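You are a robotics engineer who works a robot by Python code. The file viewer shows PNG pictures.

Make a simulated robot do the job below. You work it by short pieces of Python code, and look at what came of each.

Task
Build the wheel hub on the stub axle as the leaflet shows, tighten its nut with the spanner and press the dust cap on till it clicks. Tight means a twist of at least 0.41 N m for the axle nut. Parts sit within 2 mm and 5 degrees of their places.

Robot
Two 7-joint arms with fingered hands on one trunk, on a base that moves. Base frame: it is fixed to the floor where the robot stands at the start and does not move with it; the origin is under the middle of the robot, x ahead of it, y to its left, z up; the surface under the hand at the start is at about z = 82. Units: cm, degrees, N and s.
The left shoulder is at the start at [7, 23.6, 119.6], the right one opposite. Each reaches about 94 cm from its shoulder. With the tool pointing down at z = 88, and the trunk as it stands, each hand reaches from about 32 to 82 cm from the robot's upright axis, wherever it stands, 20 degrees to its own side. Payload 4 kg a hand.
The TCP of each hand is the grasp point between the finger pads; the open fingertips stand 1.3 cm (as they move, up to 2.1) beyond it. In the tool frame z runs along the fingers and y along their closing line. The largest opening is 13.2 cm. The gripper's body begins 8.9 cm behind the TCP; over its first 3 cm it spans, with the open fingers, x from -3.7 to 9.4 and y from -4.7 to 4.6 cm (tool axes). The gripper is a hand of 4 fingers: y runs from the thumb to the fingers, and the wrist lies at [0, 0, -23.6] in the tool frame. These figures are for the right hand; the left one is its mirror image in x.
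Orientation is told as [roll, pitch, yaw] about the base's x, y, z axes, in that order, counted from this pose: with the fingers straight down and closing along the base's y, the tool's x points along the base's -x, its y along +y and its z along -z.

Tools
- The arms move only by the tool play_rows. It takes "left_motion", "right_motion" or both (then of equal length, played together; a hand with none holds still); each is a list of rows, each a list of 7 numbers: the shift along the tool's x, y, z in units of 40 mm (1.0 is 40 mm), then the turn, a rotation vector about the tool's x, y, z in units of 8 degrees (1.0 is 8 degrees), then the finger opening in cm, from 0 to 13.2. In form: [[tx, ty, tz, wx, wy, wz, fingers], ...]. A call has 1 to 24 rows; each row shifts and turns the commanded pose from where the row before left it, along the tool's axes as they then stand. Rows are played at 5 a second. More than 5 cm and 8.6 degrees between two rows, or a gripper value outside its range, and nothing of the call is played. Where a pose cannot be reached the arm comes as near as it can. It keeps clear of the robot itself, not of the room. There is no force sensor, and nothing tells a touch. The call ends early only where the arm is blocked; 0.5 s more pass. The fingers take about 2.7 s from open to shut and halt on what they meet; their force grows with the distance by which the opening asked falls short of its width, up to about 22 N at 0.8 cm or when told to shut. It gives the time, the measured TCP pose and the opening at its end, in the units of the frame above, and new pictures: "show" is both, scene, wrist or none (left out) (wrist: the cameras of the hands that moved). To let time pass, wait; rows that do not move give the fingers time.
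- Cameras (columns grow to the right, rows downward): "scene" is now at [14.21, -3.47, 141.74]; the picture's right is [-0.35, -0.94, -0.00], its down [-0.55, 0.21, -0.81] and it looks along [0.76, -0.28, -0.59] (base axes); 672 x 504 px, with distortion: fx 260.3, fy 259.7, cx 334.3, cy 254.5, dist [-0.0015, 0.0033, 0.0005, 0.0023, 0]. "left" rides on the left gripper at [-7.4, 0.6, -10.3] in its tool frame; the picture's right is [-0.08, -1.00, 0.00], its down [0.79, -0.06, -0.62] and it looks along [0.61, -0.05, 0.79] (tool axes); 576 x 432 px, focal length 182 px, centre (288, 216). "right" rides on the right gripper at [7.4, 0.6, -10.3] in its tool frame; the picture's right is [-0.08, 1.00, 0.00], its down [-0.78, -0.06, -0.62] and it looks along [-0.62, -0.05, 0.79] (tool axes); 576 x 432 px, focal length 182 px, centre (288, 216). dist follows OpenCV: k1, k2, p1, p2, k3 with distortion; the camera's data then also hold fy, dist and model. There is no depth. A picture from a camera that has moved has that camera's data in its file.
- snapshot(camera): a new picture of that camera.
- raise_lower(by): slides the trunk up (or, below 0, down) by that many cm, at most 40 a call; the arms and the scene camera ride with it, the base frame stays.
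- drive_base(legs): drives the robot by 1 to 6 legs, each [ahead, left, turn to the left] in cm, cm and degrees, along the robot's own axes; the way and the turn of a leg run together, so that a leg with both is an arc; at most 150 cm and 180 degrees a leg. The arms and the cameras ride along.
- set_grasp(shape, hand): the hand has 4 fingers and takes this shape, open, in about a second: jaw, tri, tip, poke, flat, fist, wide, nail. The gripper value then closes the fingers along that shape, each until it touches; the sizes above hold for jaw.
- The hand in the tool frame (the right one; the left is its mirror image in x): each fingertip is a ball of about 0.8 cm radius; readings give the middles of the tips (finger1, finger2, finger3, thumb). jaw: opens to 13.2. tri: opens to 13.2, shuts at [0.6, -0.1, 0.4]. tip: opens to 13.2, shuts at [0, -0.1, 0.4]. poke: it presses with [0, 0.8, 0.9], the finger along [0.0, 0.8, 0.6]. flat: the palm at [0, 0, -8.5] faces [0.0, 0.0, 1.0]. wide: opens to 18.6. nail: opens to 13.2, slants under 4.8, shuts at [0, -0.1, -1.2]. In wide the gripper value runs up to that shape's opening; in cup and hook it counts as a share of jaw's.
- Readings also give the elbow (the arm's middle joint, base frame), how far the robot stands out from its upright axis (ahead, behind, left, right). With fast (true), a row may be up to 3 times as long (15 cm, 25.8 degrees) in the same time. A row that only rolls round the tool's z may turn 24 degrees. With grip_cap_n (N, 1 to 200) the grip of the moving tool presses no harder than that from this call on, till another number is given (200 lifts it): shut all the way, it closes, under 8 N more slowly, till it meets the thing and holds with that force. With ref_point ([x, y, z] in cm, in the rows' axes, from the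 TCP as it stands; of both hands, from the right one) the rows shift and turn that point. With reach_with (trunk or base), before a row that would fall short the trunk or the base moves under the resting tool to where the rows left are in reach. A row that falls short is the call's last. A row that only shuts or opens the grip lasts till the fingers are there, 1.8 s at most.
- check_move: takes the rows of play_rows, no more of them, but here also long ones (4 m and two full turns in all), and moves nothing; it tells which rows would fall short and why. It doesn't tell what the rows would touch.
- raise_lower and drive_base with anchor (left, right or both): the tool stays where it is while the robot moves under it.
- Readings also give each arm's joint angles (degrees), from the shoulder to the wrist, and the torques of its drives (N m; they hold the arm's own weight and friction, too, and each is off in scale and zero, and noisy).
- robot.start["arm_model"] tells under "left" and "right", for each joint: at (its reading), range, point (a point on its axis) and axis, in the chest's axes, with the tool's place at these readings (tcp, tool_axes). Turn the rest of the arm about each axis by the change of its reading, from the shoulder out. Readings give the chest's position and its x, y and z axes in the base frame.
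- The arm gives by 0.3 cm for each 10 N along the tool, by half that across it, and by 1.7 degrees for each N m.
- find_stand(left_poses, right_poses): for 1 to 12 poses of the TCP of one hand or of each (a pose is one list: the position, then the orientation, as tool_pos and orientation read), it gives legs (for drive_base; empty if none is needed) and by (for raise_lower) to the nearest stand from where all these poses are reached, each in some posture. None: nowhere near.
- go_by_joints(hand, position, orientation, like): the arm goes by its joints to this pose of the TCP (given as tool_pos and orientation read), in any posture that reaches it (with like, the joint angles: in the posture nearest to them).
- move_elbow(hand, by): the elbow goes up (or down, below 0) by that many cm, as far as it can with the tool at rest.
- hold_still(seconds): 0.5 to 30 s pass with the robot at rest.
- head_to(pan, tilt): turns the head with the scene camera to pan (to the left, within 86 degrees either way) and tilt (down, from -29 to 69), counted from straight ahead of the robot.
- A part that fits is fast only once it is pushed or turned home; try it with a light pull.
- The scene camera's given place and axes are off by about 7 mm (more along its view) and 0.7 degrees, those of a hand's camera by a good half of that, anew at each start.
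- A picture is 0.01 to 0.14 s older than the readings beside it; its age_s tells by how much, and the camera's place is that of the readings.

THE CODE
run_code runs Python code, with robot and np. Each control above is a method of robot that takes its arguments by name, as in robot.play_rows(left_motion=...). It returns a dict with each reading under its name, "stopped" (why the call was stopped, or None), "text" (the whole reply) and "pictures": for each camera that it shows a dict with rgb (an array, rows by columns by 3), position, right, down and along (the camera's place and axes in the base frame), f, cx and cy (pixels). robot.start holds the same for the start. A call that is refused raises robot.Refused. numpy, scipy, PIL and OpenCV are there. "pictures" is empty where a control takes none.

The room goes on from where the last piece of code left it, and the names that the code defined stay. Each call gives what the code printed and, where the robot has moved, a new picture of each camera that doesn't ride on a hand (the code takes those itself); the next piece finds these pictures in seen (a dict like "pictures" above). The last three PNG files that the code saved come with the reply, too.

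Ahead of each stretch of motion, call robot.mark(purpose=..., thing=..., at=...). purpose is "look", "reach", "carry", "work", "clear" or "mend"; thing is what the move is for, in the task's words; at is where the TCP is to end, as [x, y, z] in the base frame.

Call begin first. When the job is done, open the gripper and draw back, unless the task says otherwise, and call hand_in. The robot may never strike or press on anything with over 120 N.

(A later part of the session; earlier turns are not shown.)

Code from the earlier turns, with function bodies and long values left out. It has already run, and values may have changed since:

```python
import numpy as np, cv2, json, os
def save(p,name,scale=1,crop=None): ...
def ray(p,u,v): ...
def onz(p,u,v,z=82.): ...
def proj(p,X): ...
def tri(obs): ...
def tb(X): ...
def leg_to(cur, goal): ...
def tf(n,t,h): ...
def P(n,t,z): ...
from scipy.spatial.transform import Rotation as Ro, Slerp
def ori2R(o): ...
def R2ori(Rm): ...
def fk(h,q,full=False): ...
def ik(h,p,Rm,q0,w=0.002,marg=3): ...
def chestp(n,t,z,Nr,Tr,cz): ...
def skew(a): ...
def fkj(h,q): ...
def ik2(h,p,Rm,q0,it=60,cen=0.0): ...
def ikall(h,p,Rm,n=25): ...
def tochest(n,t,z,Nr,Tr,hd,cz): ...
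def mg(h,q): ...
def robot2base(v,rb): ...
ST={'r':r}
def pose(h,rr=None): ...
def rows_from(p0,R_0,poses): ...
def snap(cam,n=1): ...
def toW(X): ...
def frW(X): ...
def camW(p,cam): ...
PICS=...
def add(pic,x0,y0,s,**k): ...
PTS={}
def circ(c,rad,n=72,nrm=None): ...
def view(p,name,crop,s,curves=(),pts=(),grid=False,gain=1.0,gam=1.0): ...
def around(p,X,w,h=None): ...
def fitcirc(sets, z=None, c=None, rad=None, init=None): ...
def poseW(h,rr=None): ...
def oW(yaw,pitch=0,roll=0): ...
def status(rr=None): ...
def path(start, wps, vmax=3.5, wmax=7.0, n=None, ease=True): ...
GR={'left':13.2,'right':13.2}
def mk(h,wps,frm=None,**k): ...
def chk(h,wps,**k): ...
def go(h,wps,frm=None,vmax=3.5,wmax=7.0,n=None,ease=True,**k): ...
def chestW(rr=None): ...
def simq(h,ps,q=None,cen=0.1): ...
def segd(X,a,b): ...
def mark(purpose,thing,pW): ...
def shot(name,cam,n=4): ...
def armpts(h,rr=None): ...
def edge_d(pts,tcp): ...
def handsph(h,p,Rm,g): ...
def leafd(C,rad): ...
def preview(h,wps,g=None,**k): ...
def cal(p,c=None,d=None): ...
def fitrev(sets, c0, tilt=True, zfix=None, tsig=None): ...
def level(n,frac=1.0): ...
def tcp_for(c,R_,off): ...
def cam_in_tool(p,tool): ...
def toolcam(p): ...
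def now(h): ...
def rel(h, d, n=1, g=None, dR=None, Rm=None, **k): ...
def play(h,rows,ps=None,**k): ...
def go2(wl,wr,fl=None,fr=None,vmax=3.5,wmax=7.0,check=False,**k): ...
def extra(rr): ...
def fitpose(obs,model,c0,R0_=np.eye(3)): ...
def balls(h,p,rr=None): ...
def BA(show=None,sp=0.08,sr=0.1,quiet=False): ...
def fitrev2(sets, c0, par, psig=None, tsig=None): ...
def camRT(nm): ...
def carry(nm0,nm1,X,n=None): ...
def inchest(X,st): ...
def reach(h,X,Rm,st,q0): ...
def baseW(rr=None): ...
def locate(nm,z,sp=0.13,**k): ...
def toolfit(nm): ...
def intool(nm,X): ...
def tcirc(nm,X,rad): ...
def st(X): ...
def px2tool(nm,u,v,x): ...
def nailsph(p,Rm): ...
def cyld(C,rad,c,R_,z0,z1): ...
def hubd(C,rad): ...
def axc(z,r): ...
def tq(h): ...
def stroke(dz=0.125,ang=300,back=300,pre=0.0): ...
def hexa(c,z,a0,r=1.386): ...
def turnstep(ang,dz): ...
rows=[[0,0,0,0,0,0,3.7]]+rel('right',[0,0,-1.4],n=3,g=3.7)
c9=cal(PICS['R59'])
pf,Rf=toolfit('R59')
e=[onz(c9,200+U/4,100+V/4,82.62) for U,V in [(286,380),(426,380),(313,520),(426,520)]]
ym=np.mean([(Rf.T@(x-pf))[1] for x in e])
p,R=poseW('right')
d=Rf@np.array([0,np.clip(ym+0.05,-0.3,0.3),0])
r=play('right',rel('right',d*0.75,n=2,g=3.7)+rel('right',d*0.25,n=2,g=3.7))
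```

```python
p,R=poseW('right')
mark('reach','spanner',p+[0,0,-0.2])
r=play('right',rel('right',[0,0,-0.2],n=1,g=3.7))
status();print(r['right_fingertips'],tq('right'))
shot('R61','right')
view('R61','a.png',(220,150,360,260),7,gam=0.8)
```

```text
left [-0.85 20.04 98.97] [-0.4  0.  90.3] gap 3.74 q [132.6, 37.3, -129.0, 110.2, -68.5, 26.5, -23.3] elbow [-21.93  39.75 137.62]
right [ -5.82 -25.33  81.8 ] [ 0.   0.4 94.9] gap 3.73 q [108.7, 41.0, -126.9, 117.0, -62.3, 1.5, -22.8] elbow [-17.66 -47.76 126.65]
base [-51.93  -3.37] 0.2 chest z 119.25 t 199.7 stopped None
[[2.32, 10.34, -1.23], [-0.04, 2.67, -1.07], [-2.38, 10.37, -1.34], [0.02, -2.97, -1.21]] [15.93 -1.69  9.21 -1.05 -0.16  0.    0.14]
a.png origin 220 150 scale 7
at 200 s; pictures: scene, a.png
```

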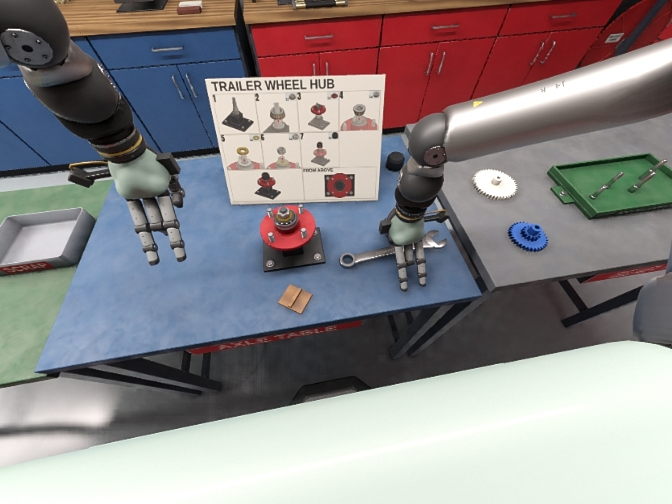

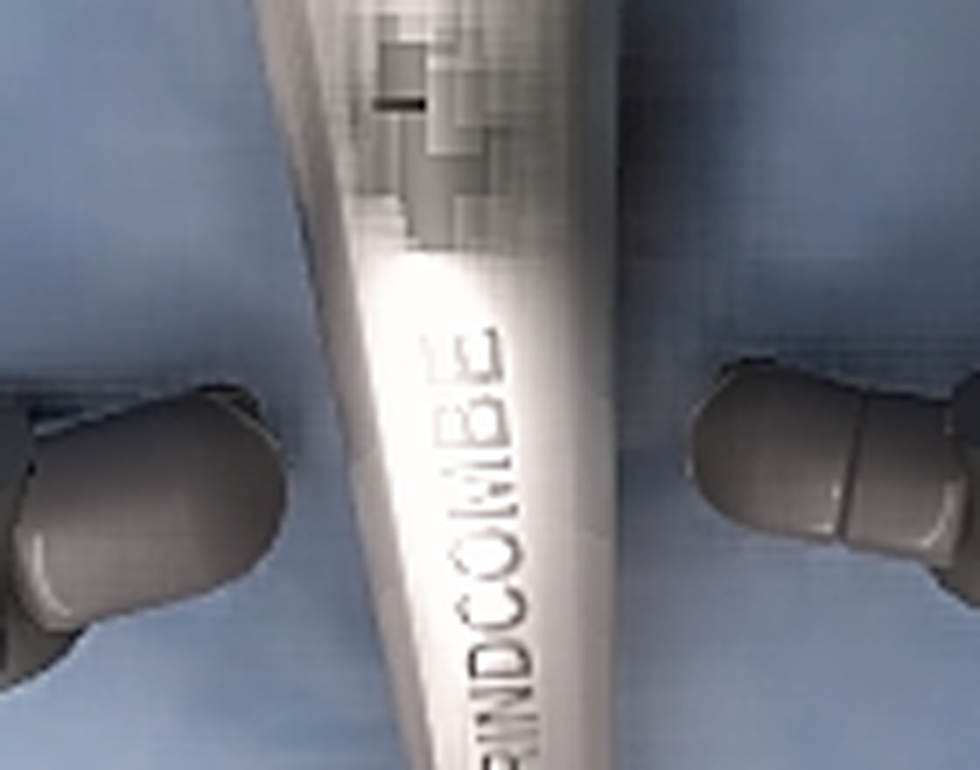

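```python
p,R=poseW('right')
mark('reach','spanner',p+[0,0,-0.25])
r=play('right',rel('right',[0,0,-0.25],n=1,g=3.7))
status();print(r['right_fingertips'],tq('right'))
shot('R62','right')
view('R62','a.png',(220,150,360,260),7,gam=0.8)
```

```text
left [-0.88 20.05 98.98] [-0.5  0.  90.3] gap 3.74 q [132.5, 37.3, -129.0, 110.2, -68.5, 26.5, -23.3] elbow [-21.93  39.75 137.62]
right [ -5.81 -25.36  81.75] [-0.1  0.4 94.9] gap 3.77 q [108.6, 41.0, -126.9, 116.9, -62.2, 1.4, -22.9] elbow [-17.25 -47.62 126.33]
base [-51.93  -3.37] 0.2 chest z 119.26 t 200.4 stopped None
[[2.32, 10.34, -1.23], [-0.04, 2.67, -1.07], [-2.38, 10.37, -1.34], [-0.03, -2.8, -1.29]] [14.3  -1.71  8.42 -1.02  0.05  0.13  0.11]
a.png origin 220 150 scale 7
at 200 s; pictures: scene, a.png
```

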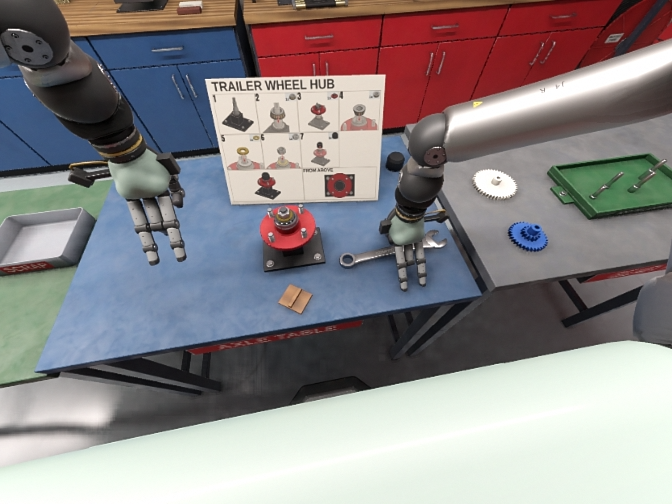

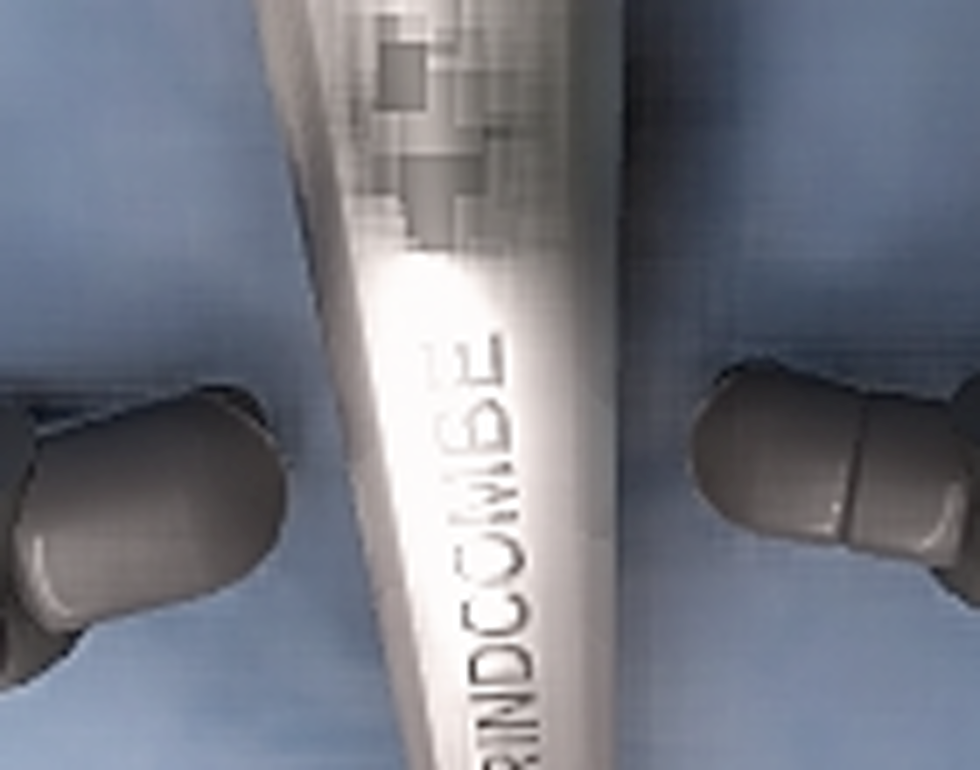

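```python
r=play('right',[[0,0,0,0,0,0,0]]*2,grip_cap_n=7);GR['right']=0
status();print(r['right_fingertips'],tq('right'))
shot('R63','right')
view('R63','a.png',(220,150,360,260),7,gam=0.8)
```

```text
left [-0.86 20.05 98.97] [-0.4  0.  90.3] gap 3.74 q [132.5, 37.3, -129.0, 110.2, -68.5, 26.5, -23.3] elbow [-21.93  39.75 137.62]
right [ -5.72 -25.43  81.7 ] [-0.1  0.3 95. ] gap 2.64 q [108.6, 41.0, -126.9, 116.9, -62.2, 1.4, -22.9] elbow [-17.25 -47.62 126.33]
base [-51.93  -3.37] 0.2 chest z 119.25 t 201.3 stopped None
[[2.32, 10.34, -1.23], [0.04, 1.85, -1.13], [-2.38, 10.37, -1.34], [-0.03, -2.19, -1.28]] [14.96 -1.15  7.94 -0.64 -0.14 -0.06  0.14]
a.png origin 220 150 scale 7
at 201 s; pictures: scene, a.png
```

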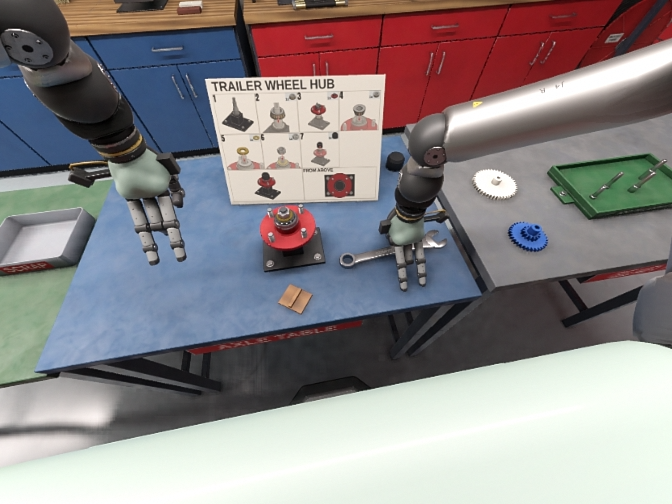

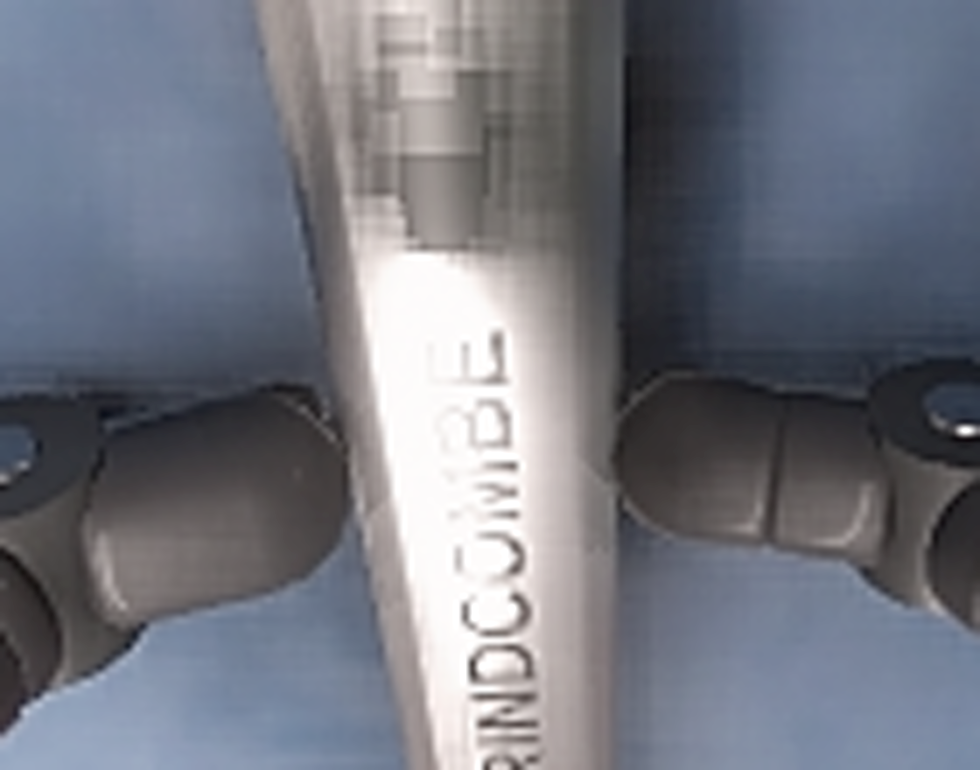

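```python
r=play('right',[[0,0,0,0,0,0,0]]*3,grip_cap_n=9)
status();print(r['right_fingertips'],tq('right'))
shot('R64','right')
view('R64','a.png',(220,150,360,260),7,gam=0.8)
```

```text
left [-0.87 20.05 98.98] [-0.5  0.  90.3] gap 3.74 q [132.5, 37.3, -129.0, 110.1, -68.5, 26.5, -23.3] elbow [-21.93  39.75 137.62]
right [ -5.99 -25.38  81.7 ] [ 0.7  0.1 94.9] gap 2.04 q [108.5, 40.7, -126.9, 116.4, -62.5, 2.4, -23.1] elbow [-17.16 -47.64 126.35]
base [-51.93  -3.37] 0.2 chest z 119.25 t 202.4 stopped None
[[2.32, 9.78, -0.8], [-0.01, 1.73, -1.07], [-2.26, 9.87, -0.91], [-0.01, -2.09, -1.26]] [15.65 -1.77  8.52 -2.28  0.12 -0.6   0.06]
a.png origin 220 150 scale 7
at 202 s; pictures: scene, a.png
```

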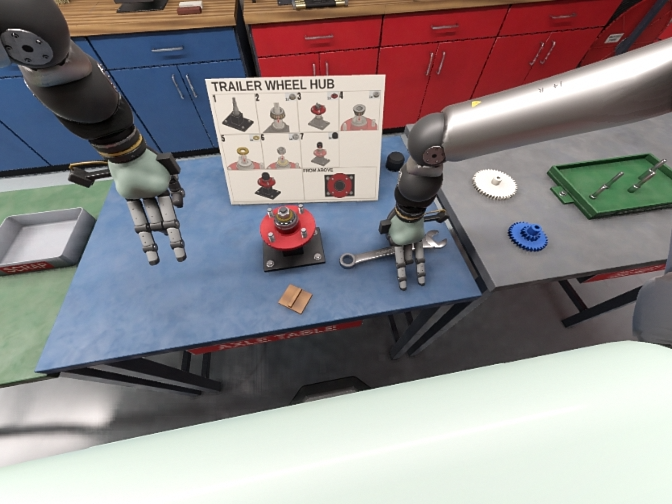

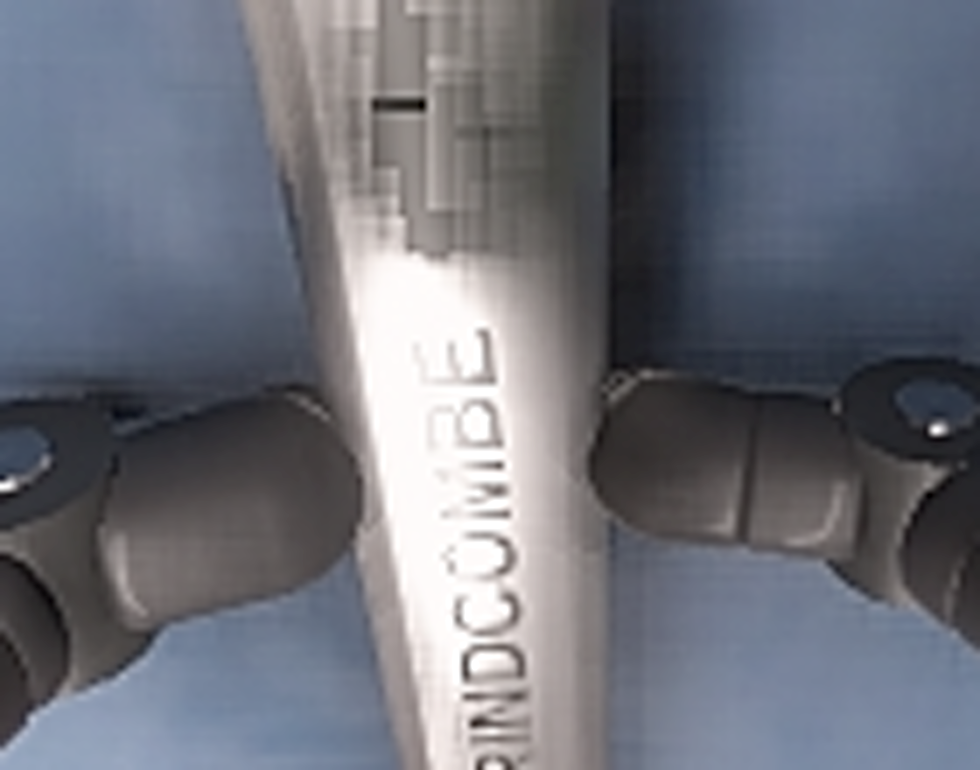

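```python
p,R=poseW('right')
mark('carry','spanner',p+[0,0,1.5])
r=play('right',rel('right',[0,0,0.5],n=1)+rel('right',[0,0,1.3],n=2))
status();print(r['right_fingertips'],tq('right'))
shot('R65','right')
view('R65','a.png',(220,150,360,260),7,gam=0.8)
view('R65','b.png',(168,0,408,360),2.5)
```

```text
left [-0.85 20.04 98.99] [-0.4  0.  90.3] gap 3.74 q [132.6, 37.3, -129.0, 110.2, -68.5, 26.5, -23.3] elbow [-21.93  39.75 137.62]
right [ -5.83 -25.44  83.1 ] [-0.1  0.2 95. ] gap 1.71 q [110.3, 41.7, -126.1, 117.9, -63.7, 2.9, -22.6] elbow [-18.01 -48.19 126.72]
base [-51.91  -3.37] 0.2 chest z 119.24 t 203.5 stopped None
[[2.2, 9.16, -0.32], [-0.06, 1.57, -1.08], [-2.33, 8.58, 0.02], [-0.01, -2.07, -1.18]] [16.95 -1.21 10.05 -0.99 -0.09 -0.05  0.07]
a.png origin 220 150 scale 7
b.png origin 168 0 scale 2.5
at 203 s; pictures: scene, a.png, b.png
```

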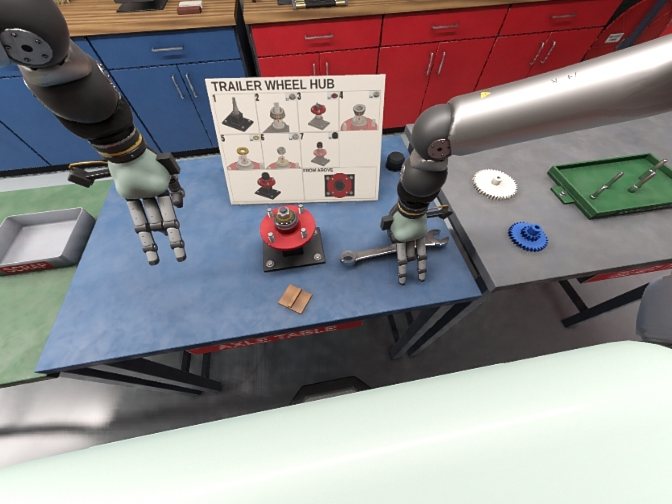

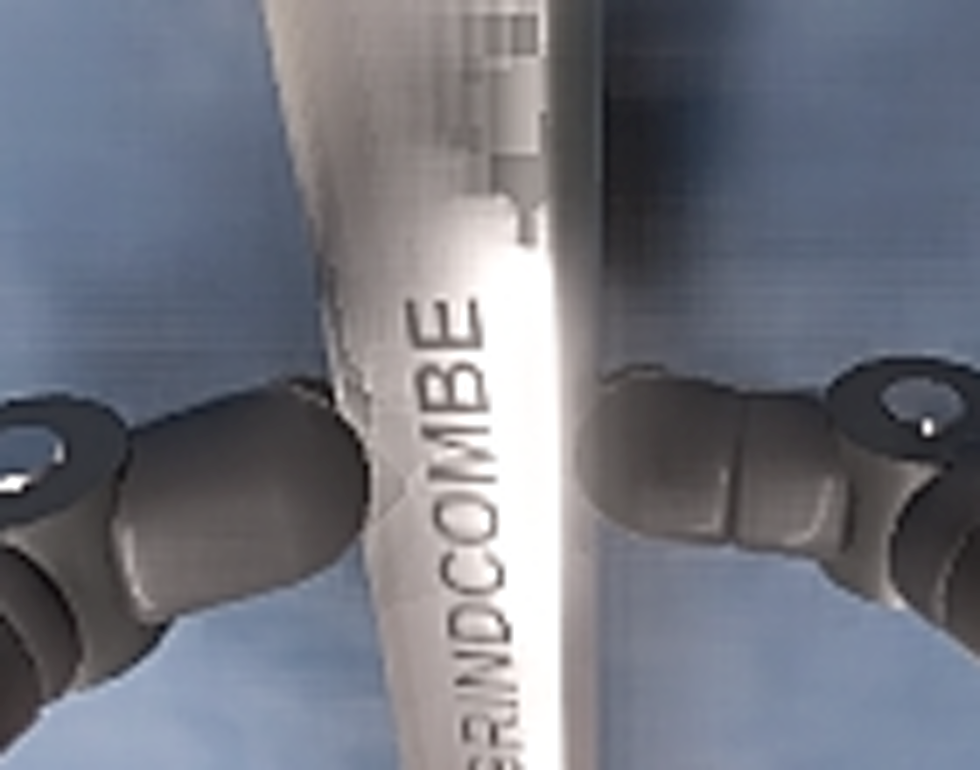

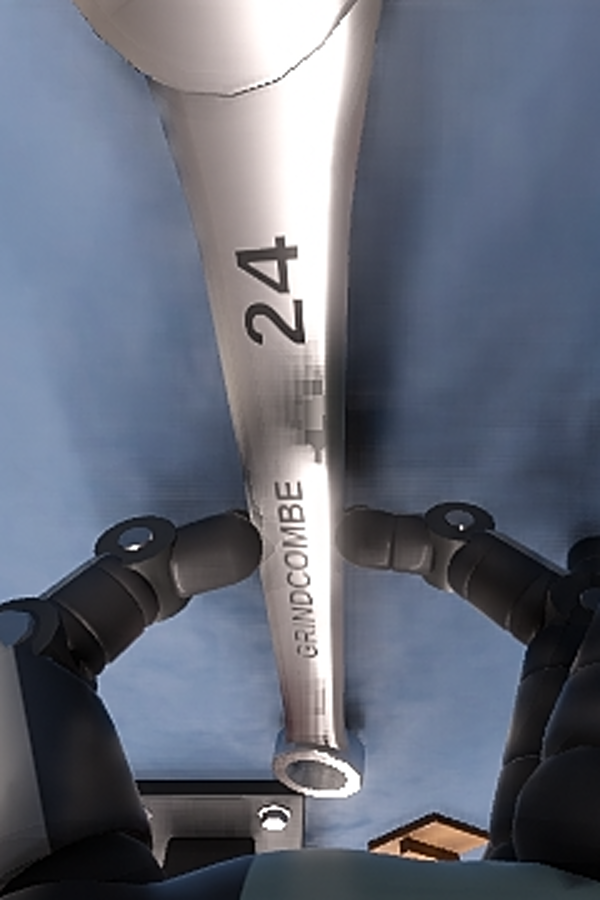

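```python
view('R65','a.png',(270,290,320,330),20,gam=0.8)
view('R65','b.png',(200,0,340,160),6,gam=0.8)
shot('S65','scene')
view('S65','c.png',(330,215,460,285),8)
```

```text
a.png origin 270 290 scale 20
b.png origin 200 0 scale 6
c.png origin 330 215 scale 8
at 203 s; pictures: a.png, b.png, c.png
```

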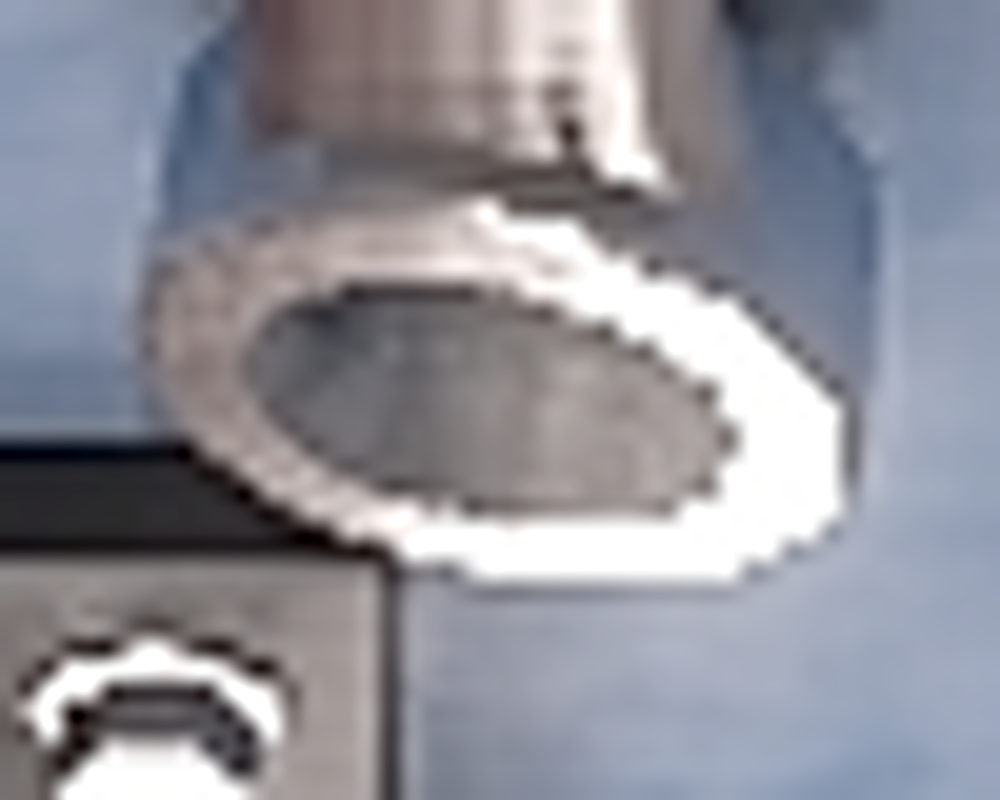

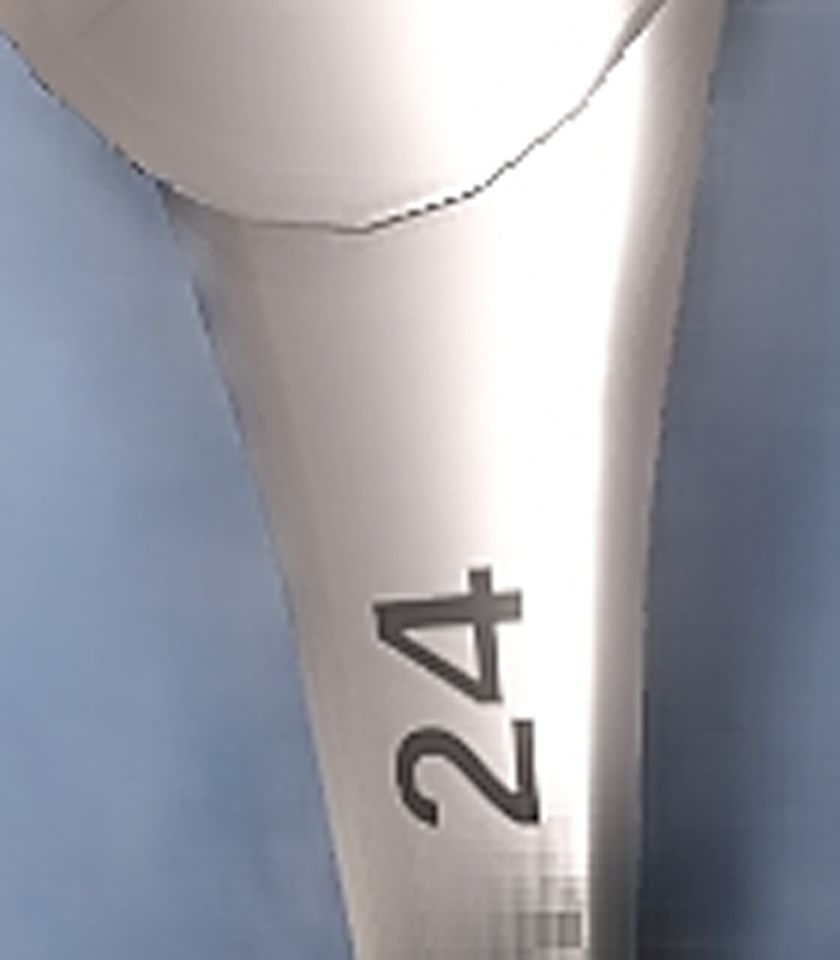

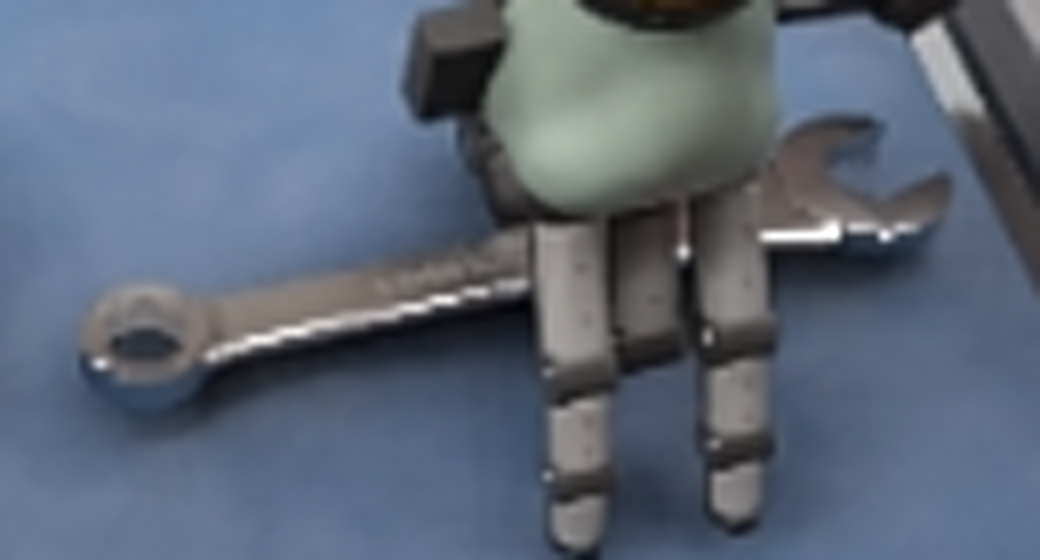

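```python
c5=cal(PICS['R55'])
ring0=np.array([-6.71,-12.72,83.4]); Rs0=Ro.from_euler('z',4.7,degrees=True).as_matrix()  # spanner frame: +y toward ring, z up
def m5(U,V,z=82.87,o=(200,0,5)): return Rs0.T@(onz(c5,o[0]+U/o[2],o[1]+V/o[2],z)-ring0)
SP=dict(a4=m5(395,421),f4=m5(478,416),b4=m5(460,395),c2=m5(481,541),d2=m5(480,476),G=m5(385,512,82.92,(168,40,3)),E=m5(457,747,82.9),ring=np.zeros(3))
SP['rl']=np.array([1.39,0,0]);SP['rr']=np.array([-1.39,0,0])
print({k:np.round(v,2) for k,v in SP.items()})
print([np.round(m5(U,V,83.4,(275,235,20)),2) for U,V in [(268,450),(678,425),(178,440),(762,415),(470,232),(470,622),(470,310),(470,560)]])
locate('R65',(270,290,20),pNR=(390,560))
o,Rm=fitpose([('R65',(200,0,6),dict(a4=(376,620),f4=(522,603),b4=(480,568),c2=(541,824),d2=(533,718))),('R65',(270,290,20),dict(ring=(495,400),rl=(240,358),rr=(742,440))),('R65',(220,150,7),dict(E=(444,299))),('R65',(168,0,2.5),dict(G=(308,658)))],SP,ring0+[0,0,1],Rs0)
pf,Rf=toolfit('R65');print(pf)
for k,X in dict(ringtop=[0,0,0],thumbedge_top=[1.22,-12.8,-0.5],thumbedge_bot=[1.22,-12.8,-1.0],fingeredge_top=[-1.22,-12.8,-0.5],fingeredge_bot=[-1.22,-12.8,-1.0],open_low=[2.8,-24,-1.15],ring_low=[1.95,0,-1.25]).items():
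    W_=o+Rm@X;print(k,np.round(W_,2),np.round(Rf.T@(W_-pf),2))
```

```text
{'a4': array([  0.6 , -19.09,  -0.53]), 'f4': array([ -0.63, -19.05,  -0.53]), 'b4': array([ -0.38, -19.32,  -0.53]), 'c2': array([ -0.59, -17.46,  -0.53]), 'd2': array([ -0.62, -18.32,  -0.53]), 'G': array([-0.13, -7.4 , -0.48]), 'E': array([ -0.01, -14.29,  -0.5 ]), 'ring': array([0., 0., 0.]), 'rl': array([1.39, 0.  , 0.  ]), 'rr': array([-1.39,  0.  ,  0.  ])}
[array([1.34, 0.18, 0.  ]), array([-1.47,  0.17,  0.  ]), array([1.94, 0.02, 0.  ]), array([-2.04,  0.11,  0.  ]), array([-0.13, -1.91,  0.  ]), array([0.03, 2.24, 0.  ]), array([-0.1 , -1.14,  0.  ]), array([0.  , 1.52, 0.  ])]
R65 dp [-0.    0.02 -0.01 -0.01 -0.    0.  ] res {'pNR': 0.0}
origin [ -6.58 -12.69  84.29] axis tilt [10.92  0.49] yaw 4.9 res [-0.9 -1.1  0.3  0.9  1.5  0.1 -1.   0.8 -0.5 -0.3 -0.3  0.  -0.2  0.1
  0.2  0.1  0.1 -0.5  0.9 -0.2] sd [0.02 0.01 0.02] [0.22 1.16 0.08]
[ -5.89 -25.46  83.13]
ringtop [ -6.58 -12.69  84.29] [-12.78  -0.41  -1.21]
thumbedge_top [ -4.41 -25.34  83.47] [ 0.02 -1.48 -0.34]
thumbedge_bot [ -4.51 -25.35  82.98] [ 0.01 -1.38  0.15]
fingeredge_top [ -6.8  -25.55  83.94] [ 0.01  0.92 -0.81]
fingeredge_bot [ -6.9  -25.55  83.45] [ 0.01  1.01 -0.32]
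open_low [ -2.06 -36.38  82.45] [11.21 -2.87  0.72]
ring_low [ -4.91 -12.53  82.7 ] [-12.79  -2.09   0.39]
at 203 s; pictures: none, as the robot has not moved
```

```python
SPo=Rf.T@(o-pf); SPR=Rf.T@Rm   # spanner in tool frame
print(np.round(SPo,2))
p,R=poseW('right')
dR=Ro.from_rotvec(-np.radians(11)*(Rm@[0,1,0])).as_matrix()
print(np.degrees((dR@Rm)[:2,2]))
mark('carry','spanner',p+[0,0,2.4])
poses=[(p+np.array([0,0,2.4])*s,Ro.from_rotvec(Ro.from_matrix(dR).as_rotvec()*s).as_matrix()@R,0) for s in [0.15,0.4,0.65,0.87,1]]
r=play('right',rows_from(p,R,poses),grip_cap_n=11)
status();print(r['right_fingertips'],tq('right'))
shot('R66','right')
view('R66','a.png',(220,150,360,260),7,gam=0.8)
view('R66','b.png',(270,290,320,330),20,gam=0.8)
view('R66','c.png',(200,0,340,160),6,gam=0.8)
```

```text
[-12.78  -0.41  -1.21]
[ 0.03 -0.43]
left [-0.87 20.   98.99] [-0.4  0.  90.3] gap 3.74 q [132.6, 37.3, -129.0, 110.2, -68.5, 26.5, -23.3] elbow [-21.93  39.75 137.62]
right [ -5.76 -25.65  85.57] [-11.1   0.4  94.9] gap 1.59 q [113.7, 46.9, -125.5, 128.3, -63.3, -9.1, -18.1] elbow [-20.53 -50.48 127.93]
base [-51.93  -3.37] 0.2 chest z 119.25 t 204.8 stopped None
[[2.32, 7.83, 0.44], [-0.03, 1.51, -1.14], [-2.3, 7.8, 0.34], [0.11, -2.08, -1.13]] [15.23 -2.26 10.07 -1.44  0.06 -0.33  0.11]
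a.png origin 220 150 scale 7
b.png origin 270 290 scale 20
c.png origin 200 0 scale 6
at 205 s; pictures: scene, a.png, b.png, c.png
```

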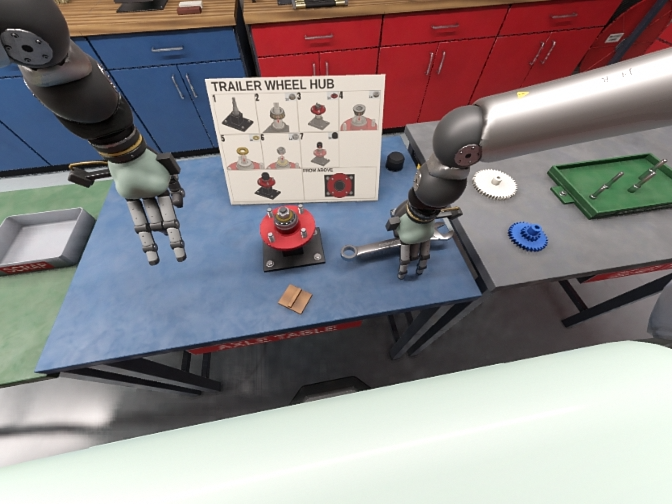

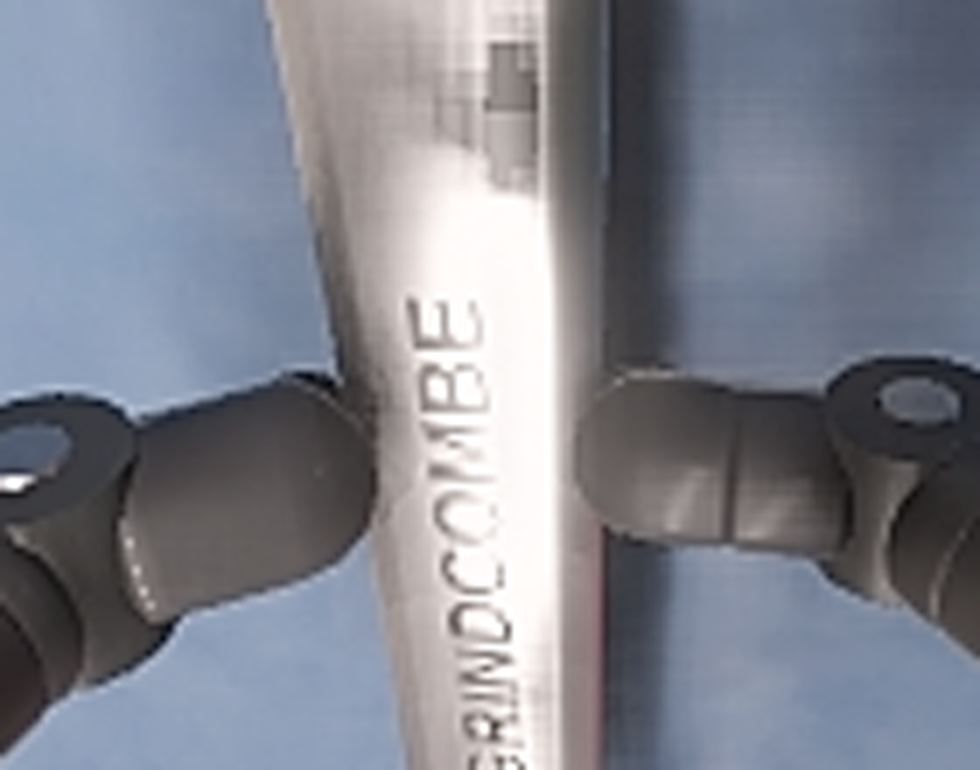

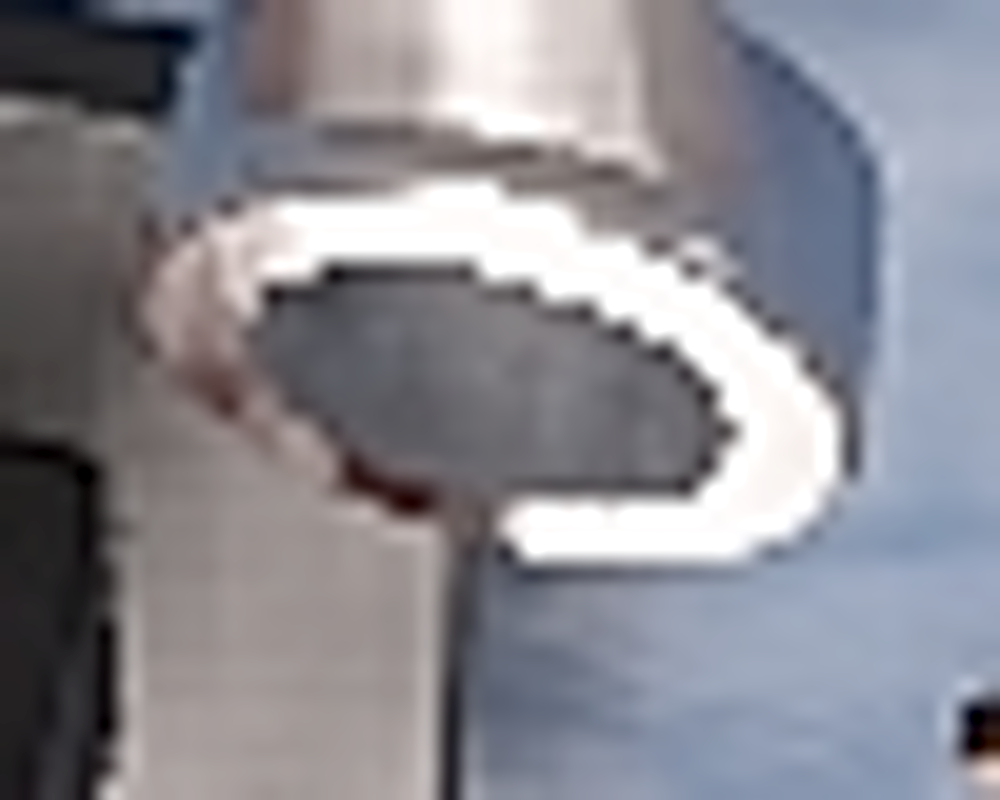

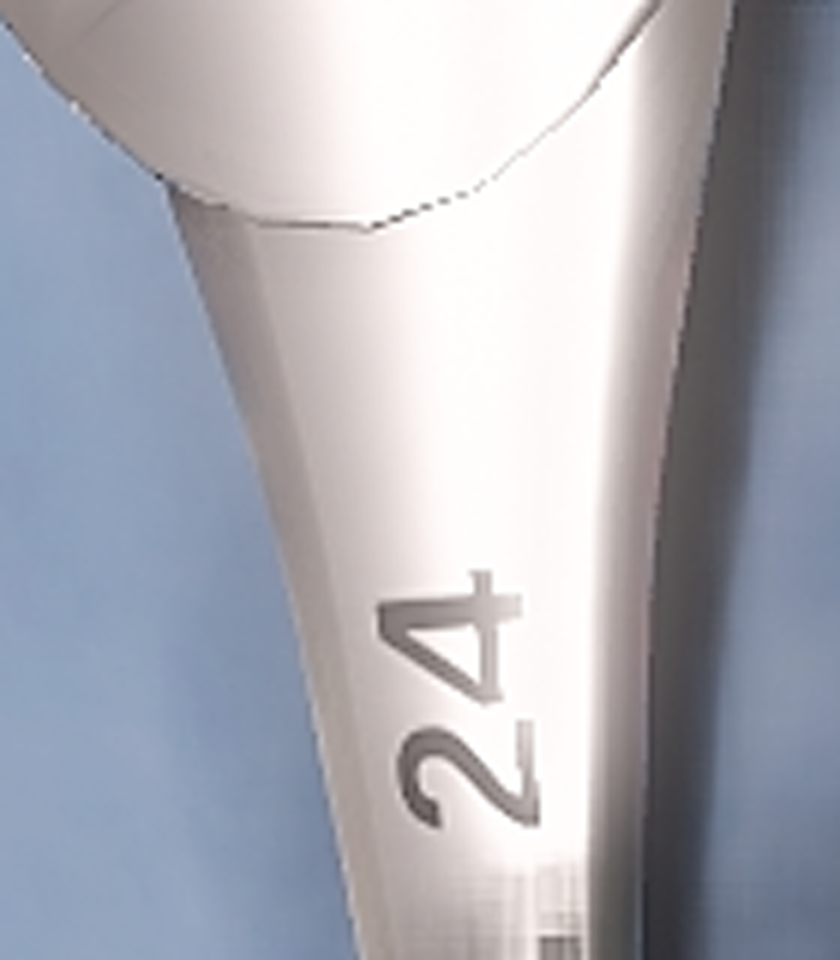

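```python
view('R54','a.png',(170,60,410,260),4,pts=[PTS[k] for k in ['hNL','hFL','hFR','hNR','ring','pFL']])
shot('L66','left')
view('L66','b.png',(225,255,345,345),8,pts=[PTS[k] for k in ['hNL','hFL','hFR','hNR']])
```

```text
a.png origin 170 60 scale 4
b.png origin 225 255 scale 8
at 205 s; pictures: a.png, b.png
```

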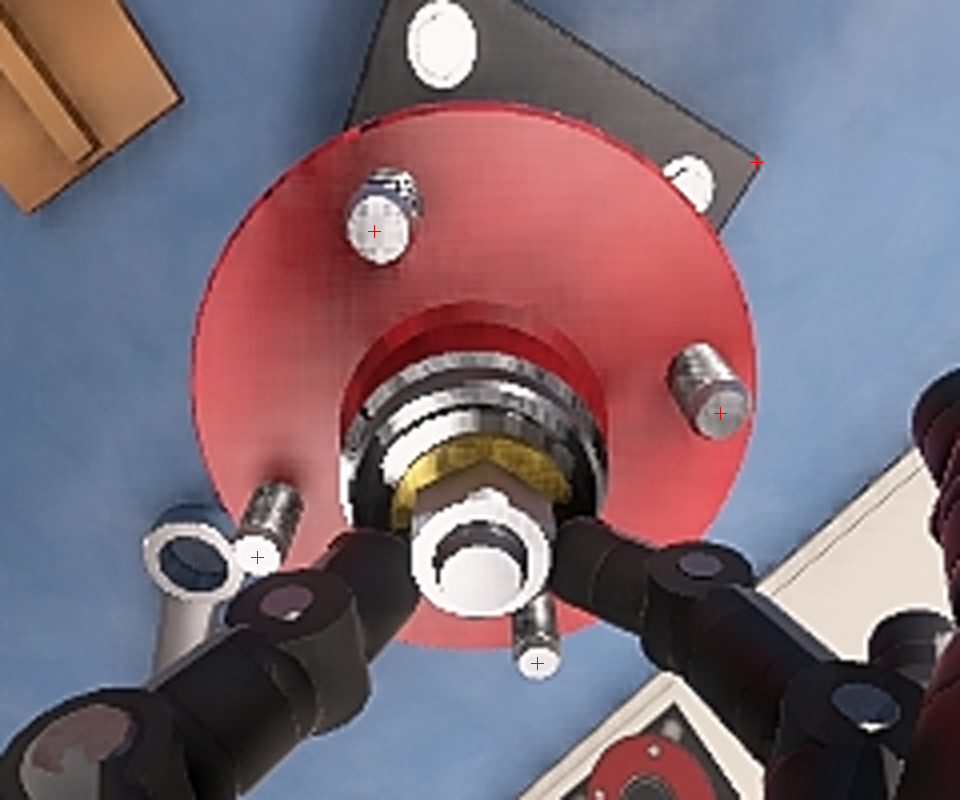

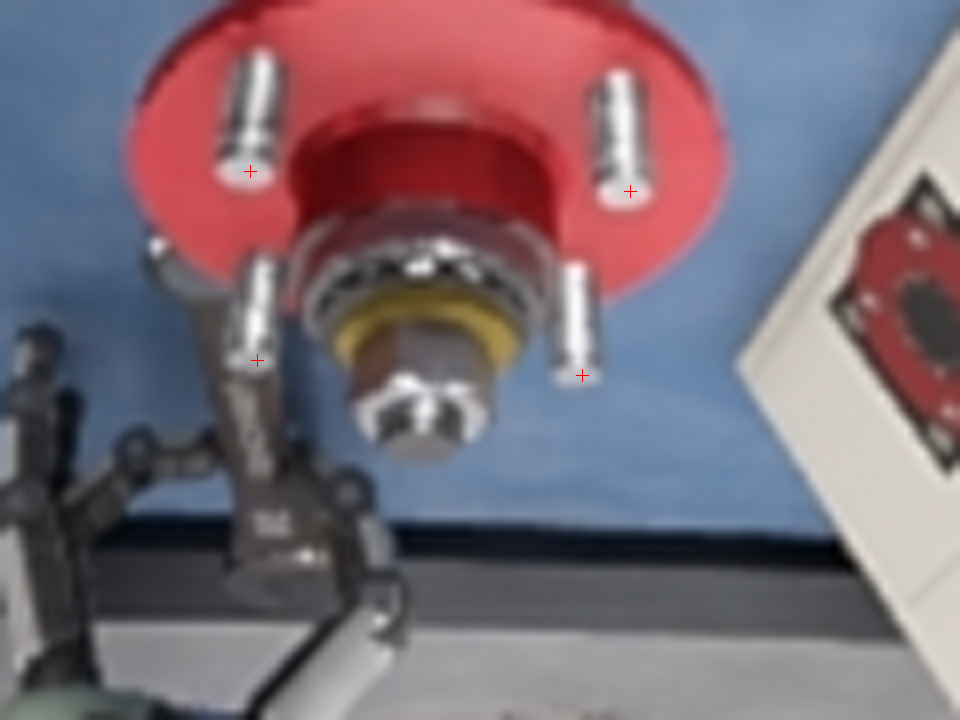

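```python
locate('R54',(170,60,4),hNL=(379,229),hFL=(722,411),hNR=(258,554),hFR=(539,662),pFL=(759,160))
locate('L66',(225,255,8),hNL=(245,172),hFL=(624,192),hFR=(577,376),hNR=(252,362))
c=[-0.71,0.04]
view('R54','a.png',(250,150,330,230),12,curves=[hexa(c,95.42,113),hexa(c,96.55,113),axc(97.27,0.71)],gam=0.8)
view('L66','b.png',(250,275,310,335),16,curves=[hexa(c,95.42,113),hexa(c,96.55,113),axc(97.27,0.71)],gam=0.8)
```

```text
R54 dp [-0.04  0.04 -0.01 -0.05  0.01 -0.05] res {'hNL': 0.5, 'hFL': 0.2, 'hNR': 0.4, 'hFR': 0.3, 'pFL': 0.3}
L66 dp [ 0.09 -0.01  0.01  0.01  0.04 -0.01] res {'hNL': 0.1, 'hFL': 0.1, 'hFR': 0.0, 'hNR': 0.1}
a.png origin 250 150 scale 12
b.png origin 250 275 scale 16
at 205 s; pictures: a.png, b.png
```

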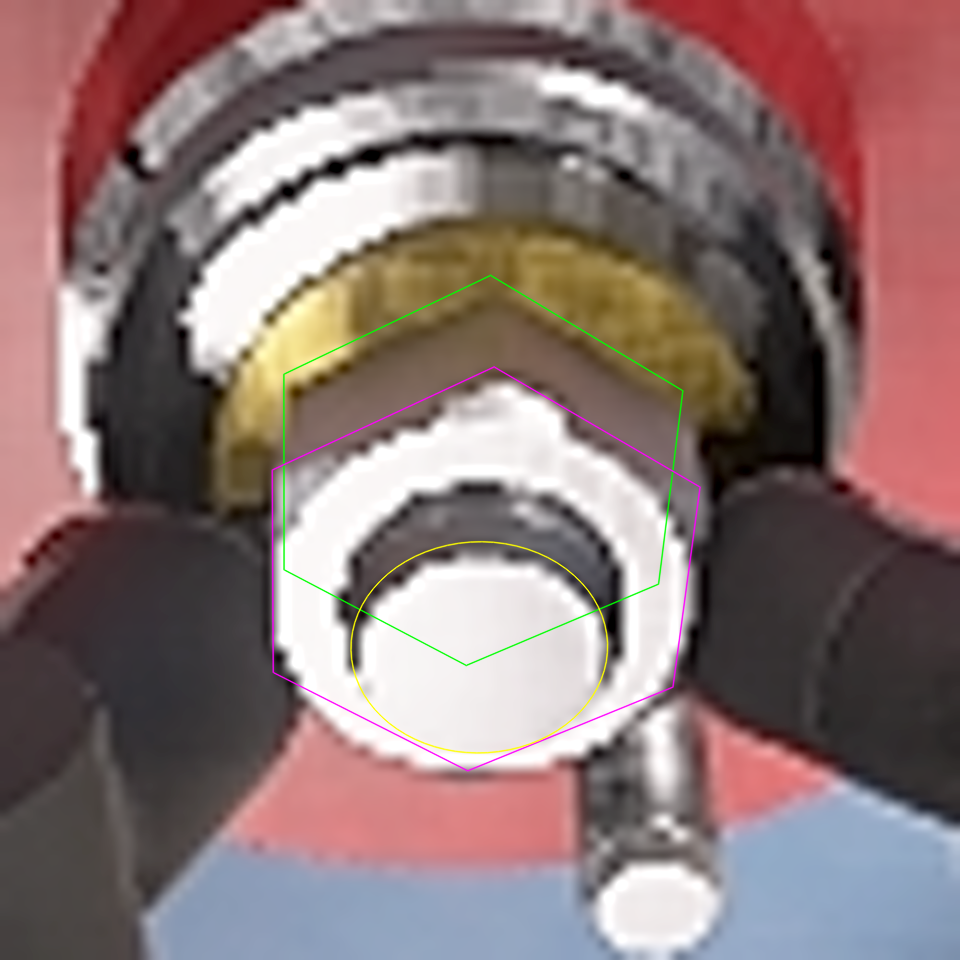

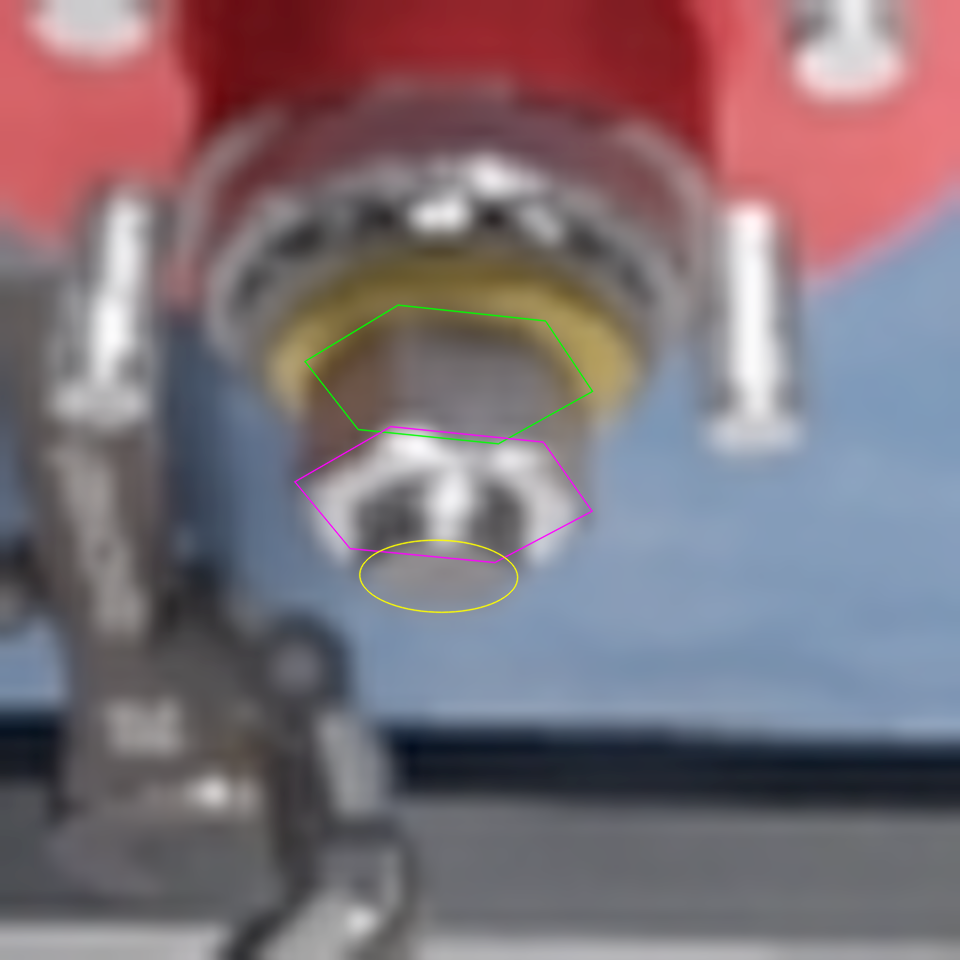

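```python
def spfit(nm,**g):
    obs=[(nm,(200,0,6),g['t']),(nm,(270,290,20),g['r'])]
    if 'e' in g: obs.append((nm,(220,150,7),g['e']))
    pf,Rf=toolfit(nm)
    o,Rm=fitpose(obs,SP,pf+Rf@SPo,Rf@SPR)
    return o,Rm,Rf.T@(o-pf),Rf.T@Rm
o,Rm,SPo,SPR=spfit('R66',t=dict(a4=(379,620),f4=(522,604),b4=(481,570),c2=(541,827),d2=(533,720)),r=dict(ring=(493,380),rl=(243,328),rr=(742,430)),e=dict(E=(444,299)))
print(SPo)
def tool_for(ringtop,yaw):
    Rs=Ro.from_euler('z',yaw-90,degrees=True).as_matrix(); Rt=Rs@SPR.T
    return np.array(ringtop)-Rt@SPo,Rt
p1,R1=tool_for([-6.0,-11.5,96.5],101); p2,R2=tool_for([-2.2,-3.2,99.6],109); p3,R3=tool_for([-0.71,0.04,99.2],111)
wr=[(p1,R1,0),(p2,R2,0),(p3,R3,0)]
print(p3,R2ori(R3))
preview('right',wr,0)
wl=[(np.array([-0.7,9.,100.5]),oW(90),4.6)]
preview('left',wl,4.6)
go2(wl,wr,check=True,vmax=2.2)
```

```text
origin [ -6.67 -12.92  86.66] axis tilt [2.71 0.39] yaw 4.9 res [-1.  -0.9  0.4  1.   1.4  0.1 -0.9  0.6 -0.4 -0.3 -0.1 -0.   0.1 -0.
  0.2  0.2  0.4 -0.6] sd [0.02 0.01 0.02] [0.23 1.15 0.1 ]
[-12.79  -0.39  -1.09]
[  3.76 -11.95  98.11] [-13.93   0.29 110.98]
[ -5.65 -25.62  87.33] [ 113.   49. -121.  128.  -67.   -7.  -20.] err 0.0 leaflet hand 13.9 arm 32.9
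[ -5.18 -25.32  90.75] [ 116.   50. -118.  129.  -70.   -3.  -21.] err 0.0 leaflet hand 15.4 arm 35.0
[ -4.38 -24.69  93.89] [ 119.   50. -115.  129.  -72.    1.  -22.] err 0.0 leaflet hand 16.5 arm 36.6
[ -3.39 -23.78  95.8 ] [ 121.   48. -115.  127.  -72.    3.  -24.] err 0.0 leaflet hand 16.8 arm 37.1
[ -1.82 -21.53  97.17] [ 122.   44. -114.  124.  -71.    6.  -26.] err 0.0 leaflet hand 16.5 arm 36.8
[  0.11 -18.31  98.16] [ 122.   38. -113.  118.  -69.    8.  -27.] err 0.0 leaflet hand 15.8 arm 36.1
[  1.96 -15.15  98.51] [ 121.   32. -113.  113.  -68.   10.  -29.] err 0.0 leaflet hand 14.9 arm 35.1
[  3.24 -12.9   98.3 ] [ 120.   28. -113.  109.  -67.   10.  -30.] err 0.0 leaflet hand 14.0 arm 34.2
[  3.76 -11.95  98.11] [ 120.   27. -113.  107.  -67.   10.  -30.] err 0.0 leaflet hand 13.6 arm 33.7
[-0.84 18.1  99.25] [ 130.   36. -125.  109.  -70.   26.  -22.] err 0.0 leaflet hand 19.4 arm 38.0
[-0.78 14.08 99.8 ] [ 128.   31. -122.  107.  -71.   27.  -18.] err 0.0 leaflet hand 19.1 arm 37.9
[ -0.72  10.48 100.3 ] [ 127.   26. -119.  106.  -70.   29.  -14.] err 0.0 leaflet hand 18.8 arm 37.8
[ -0.7   9.  100.5] [ 127.   24. -119.  105.  -70.   29.  -13.] err 0.0 leaflet hand 18.7 arm 37.7
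14 rows every row is in reach
left
at 205 s; pictures: scene
```

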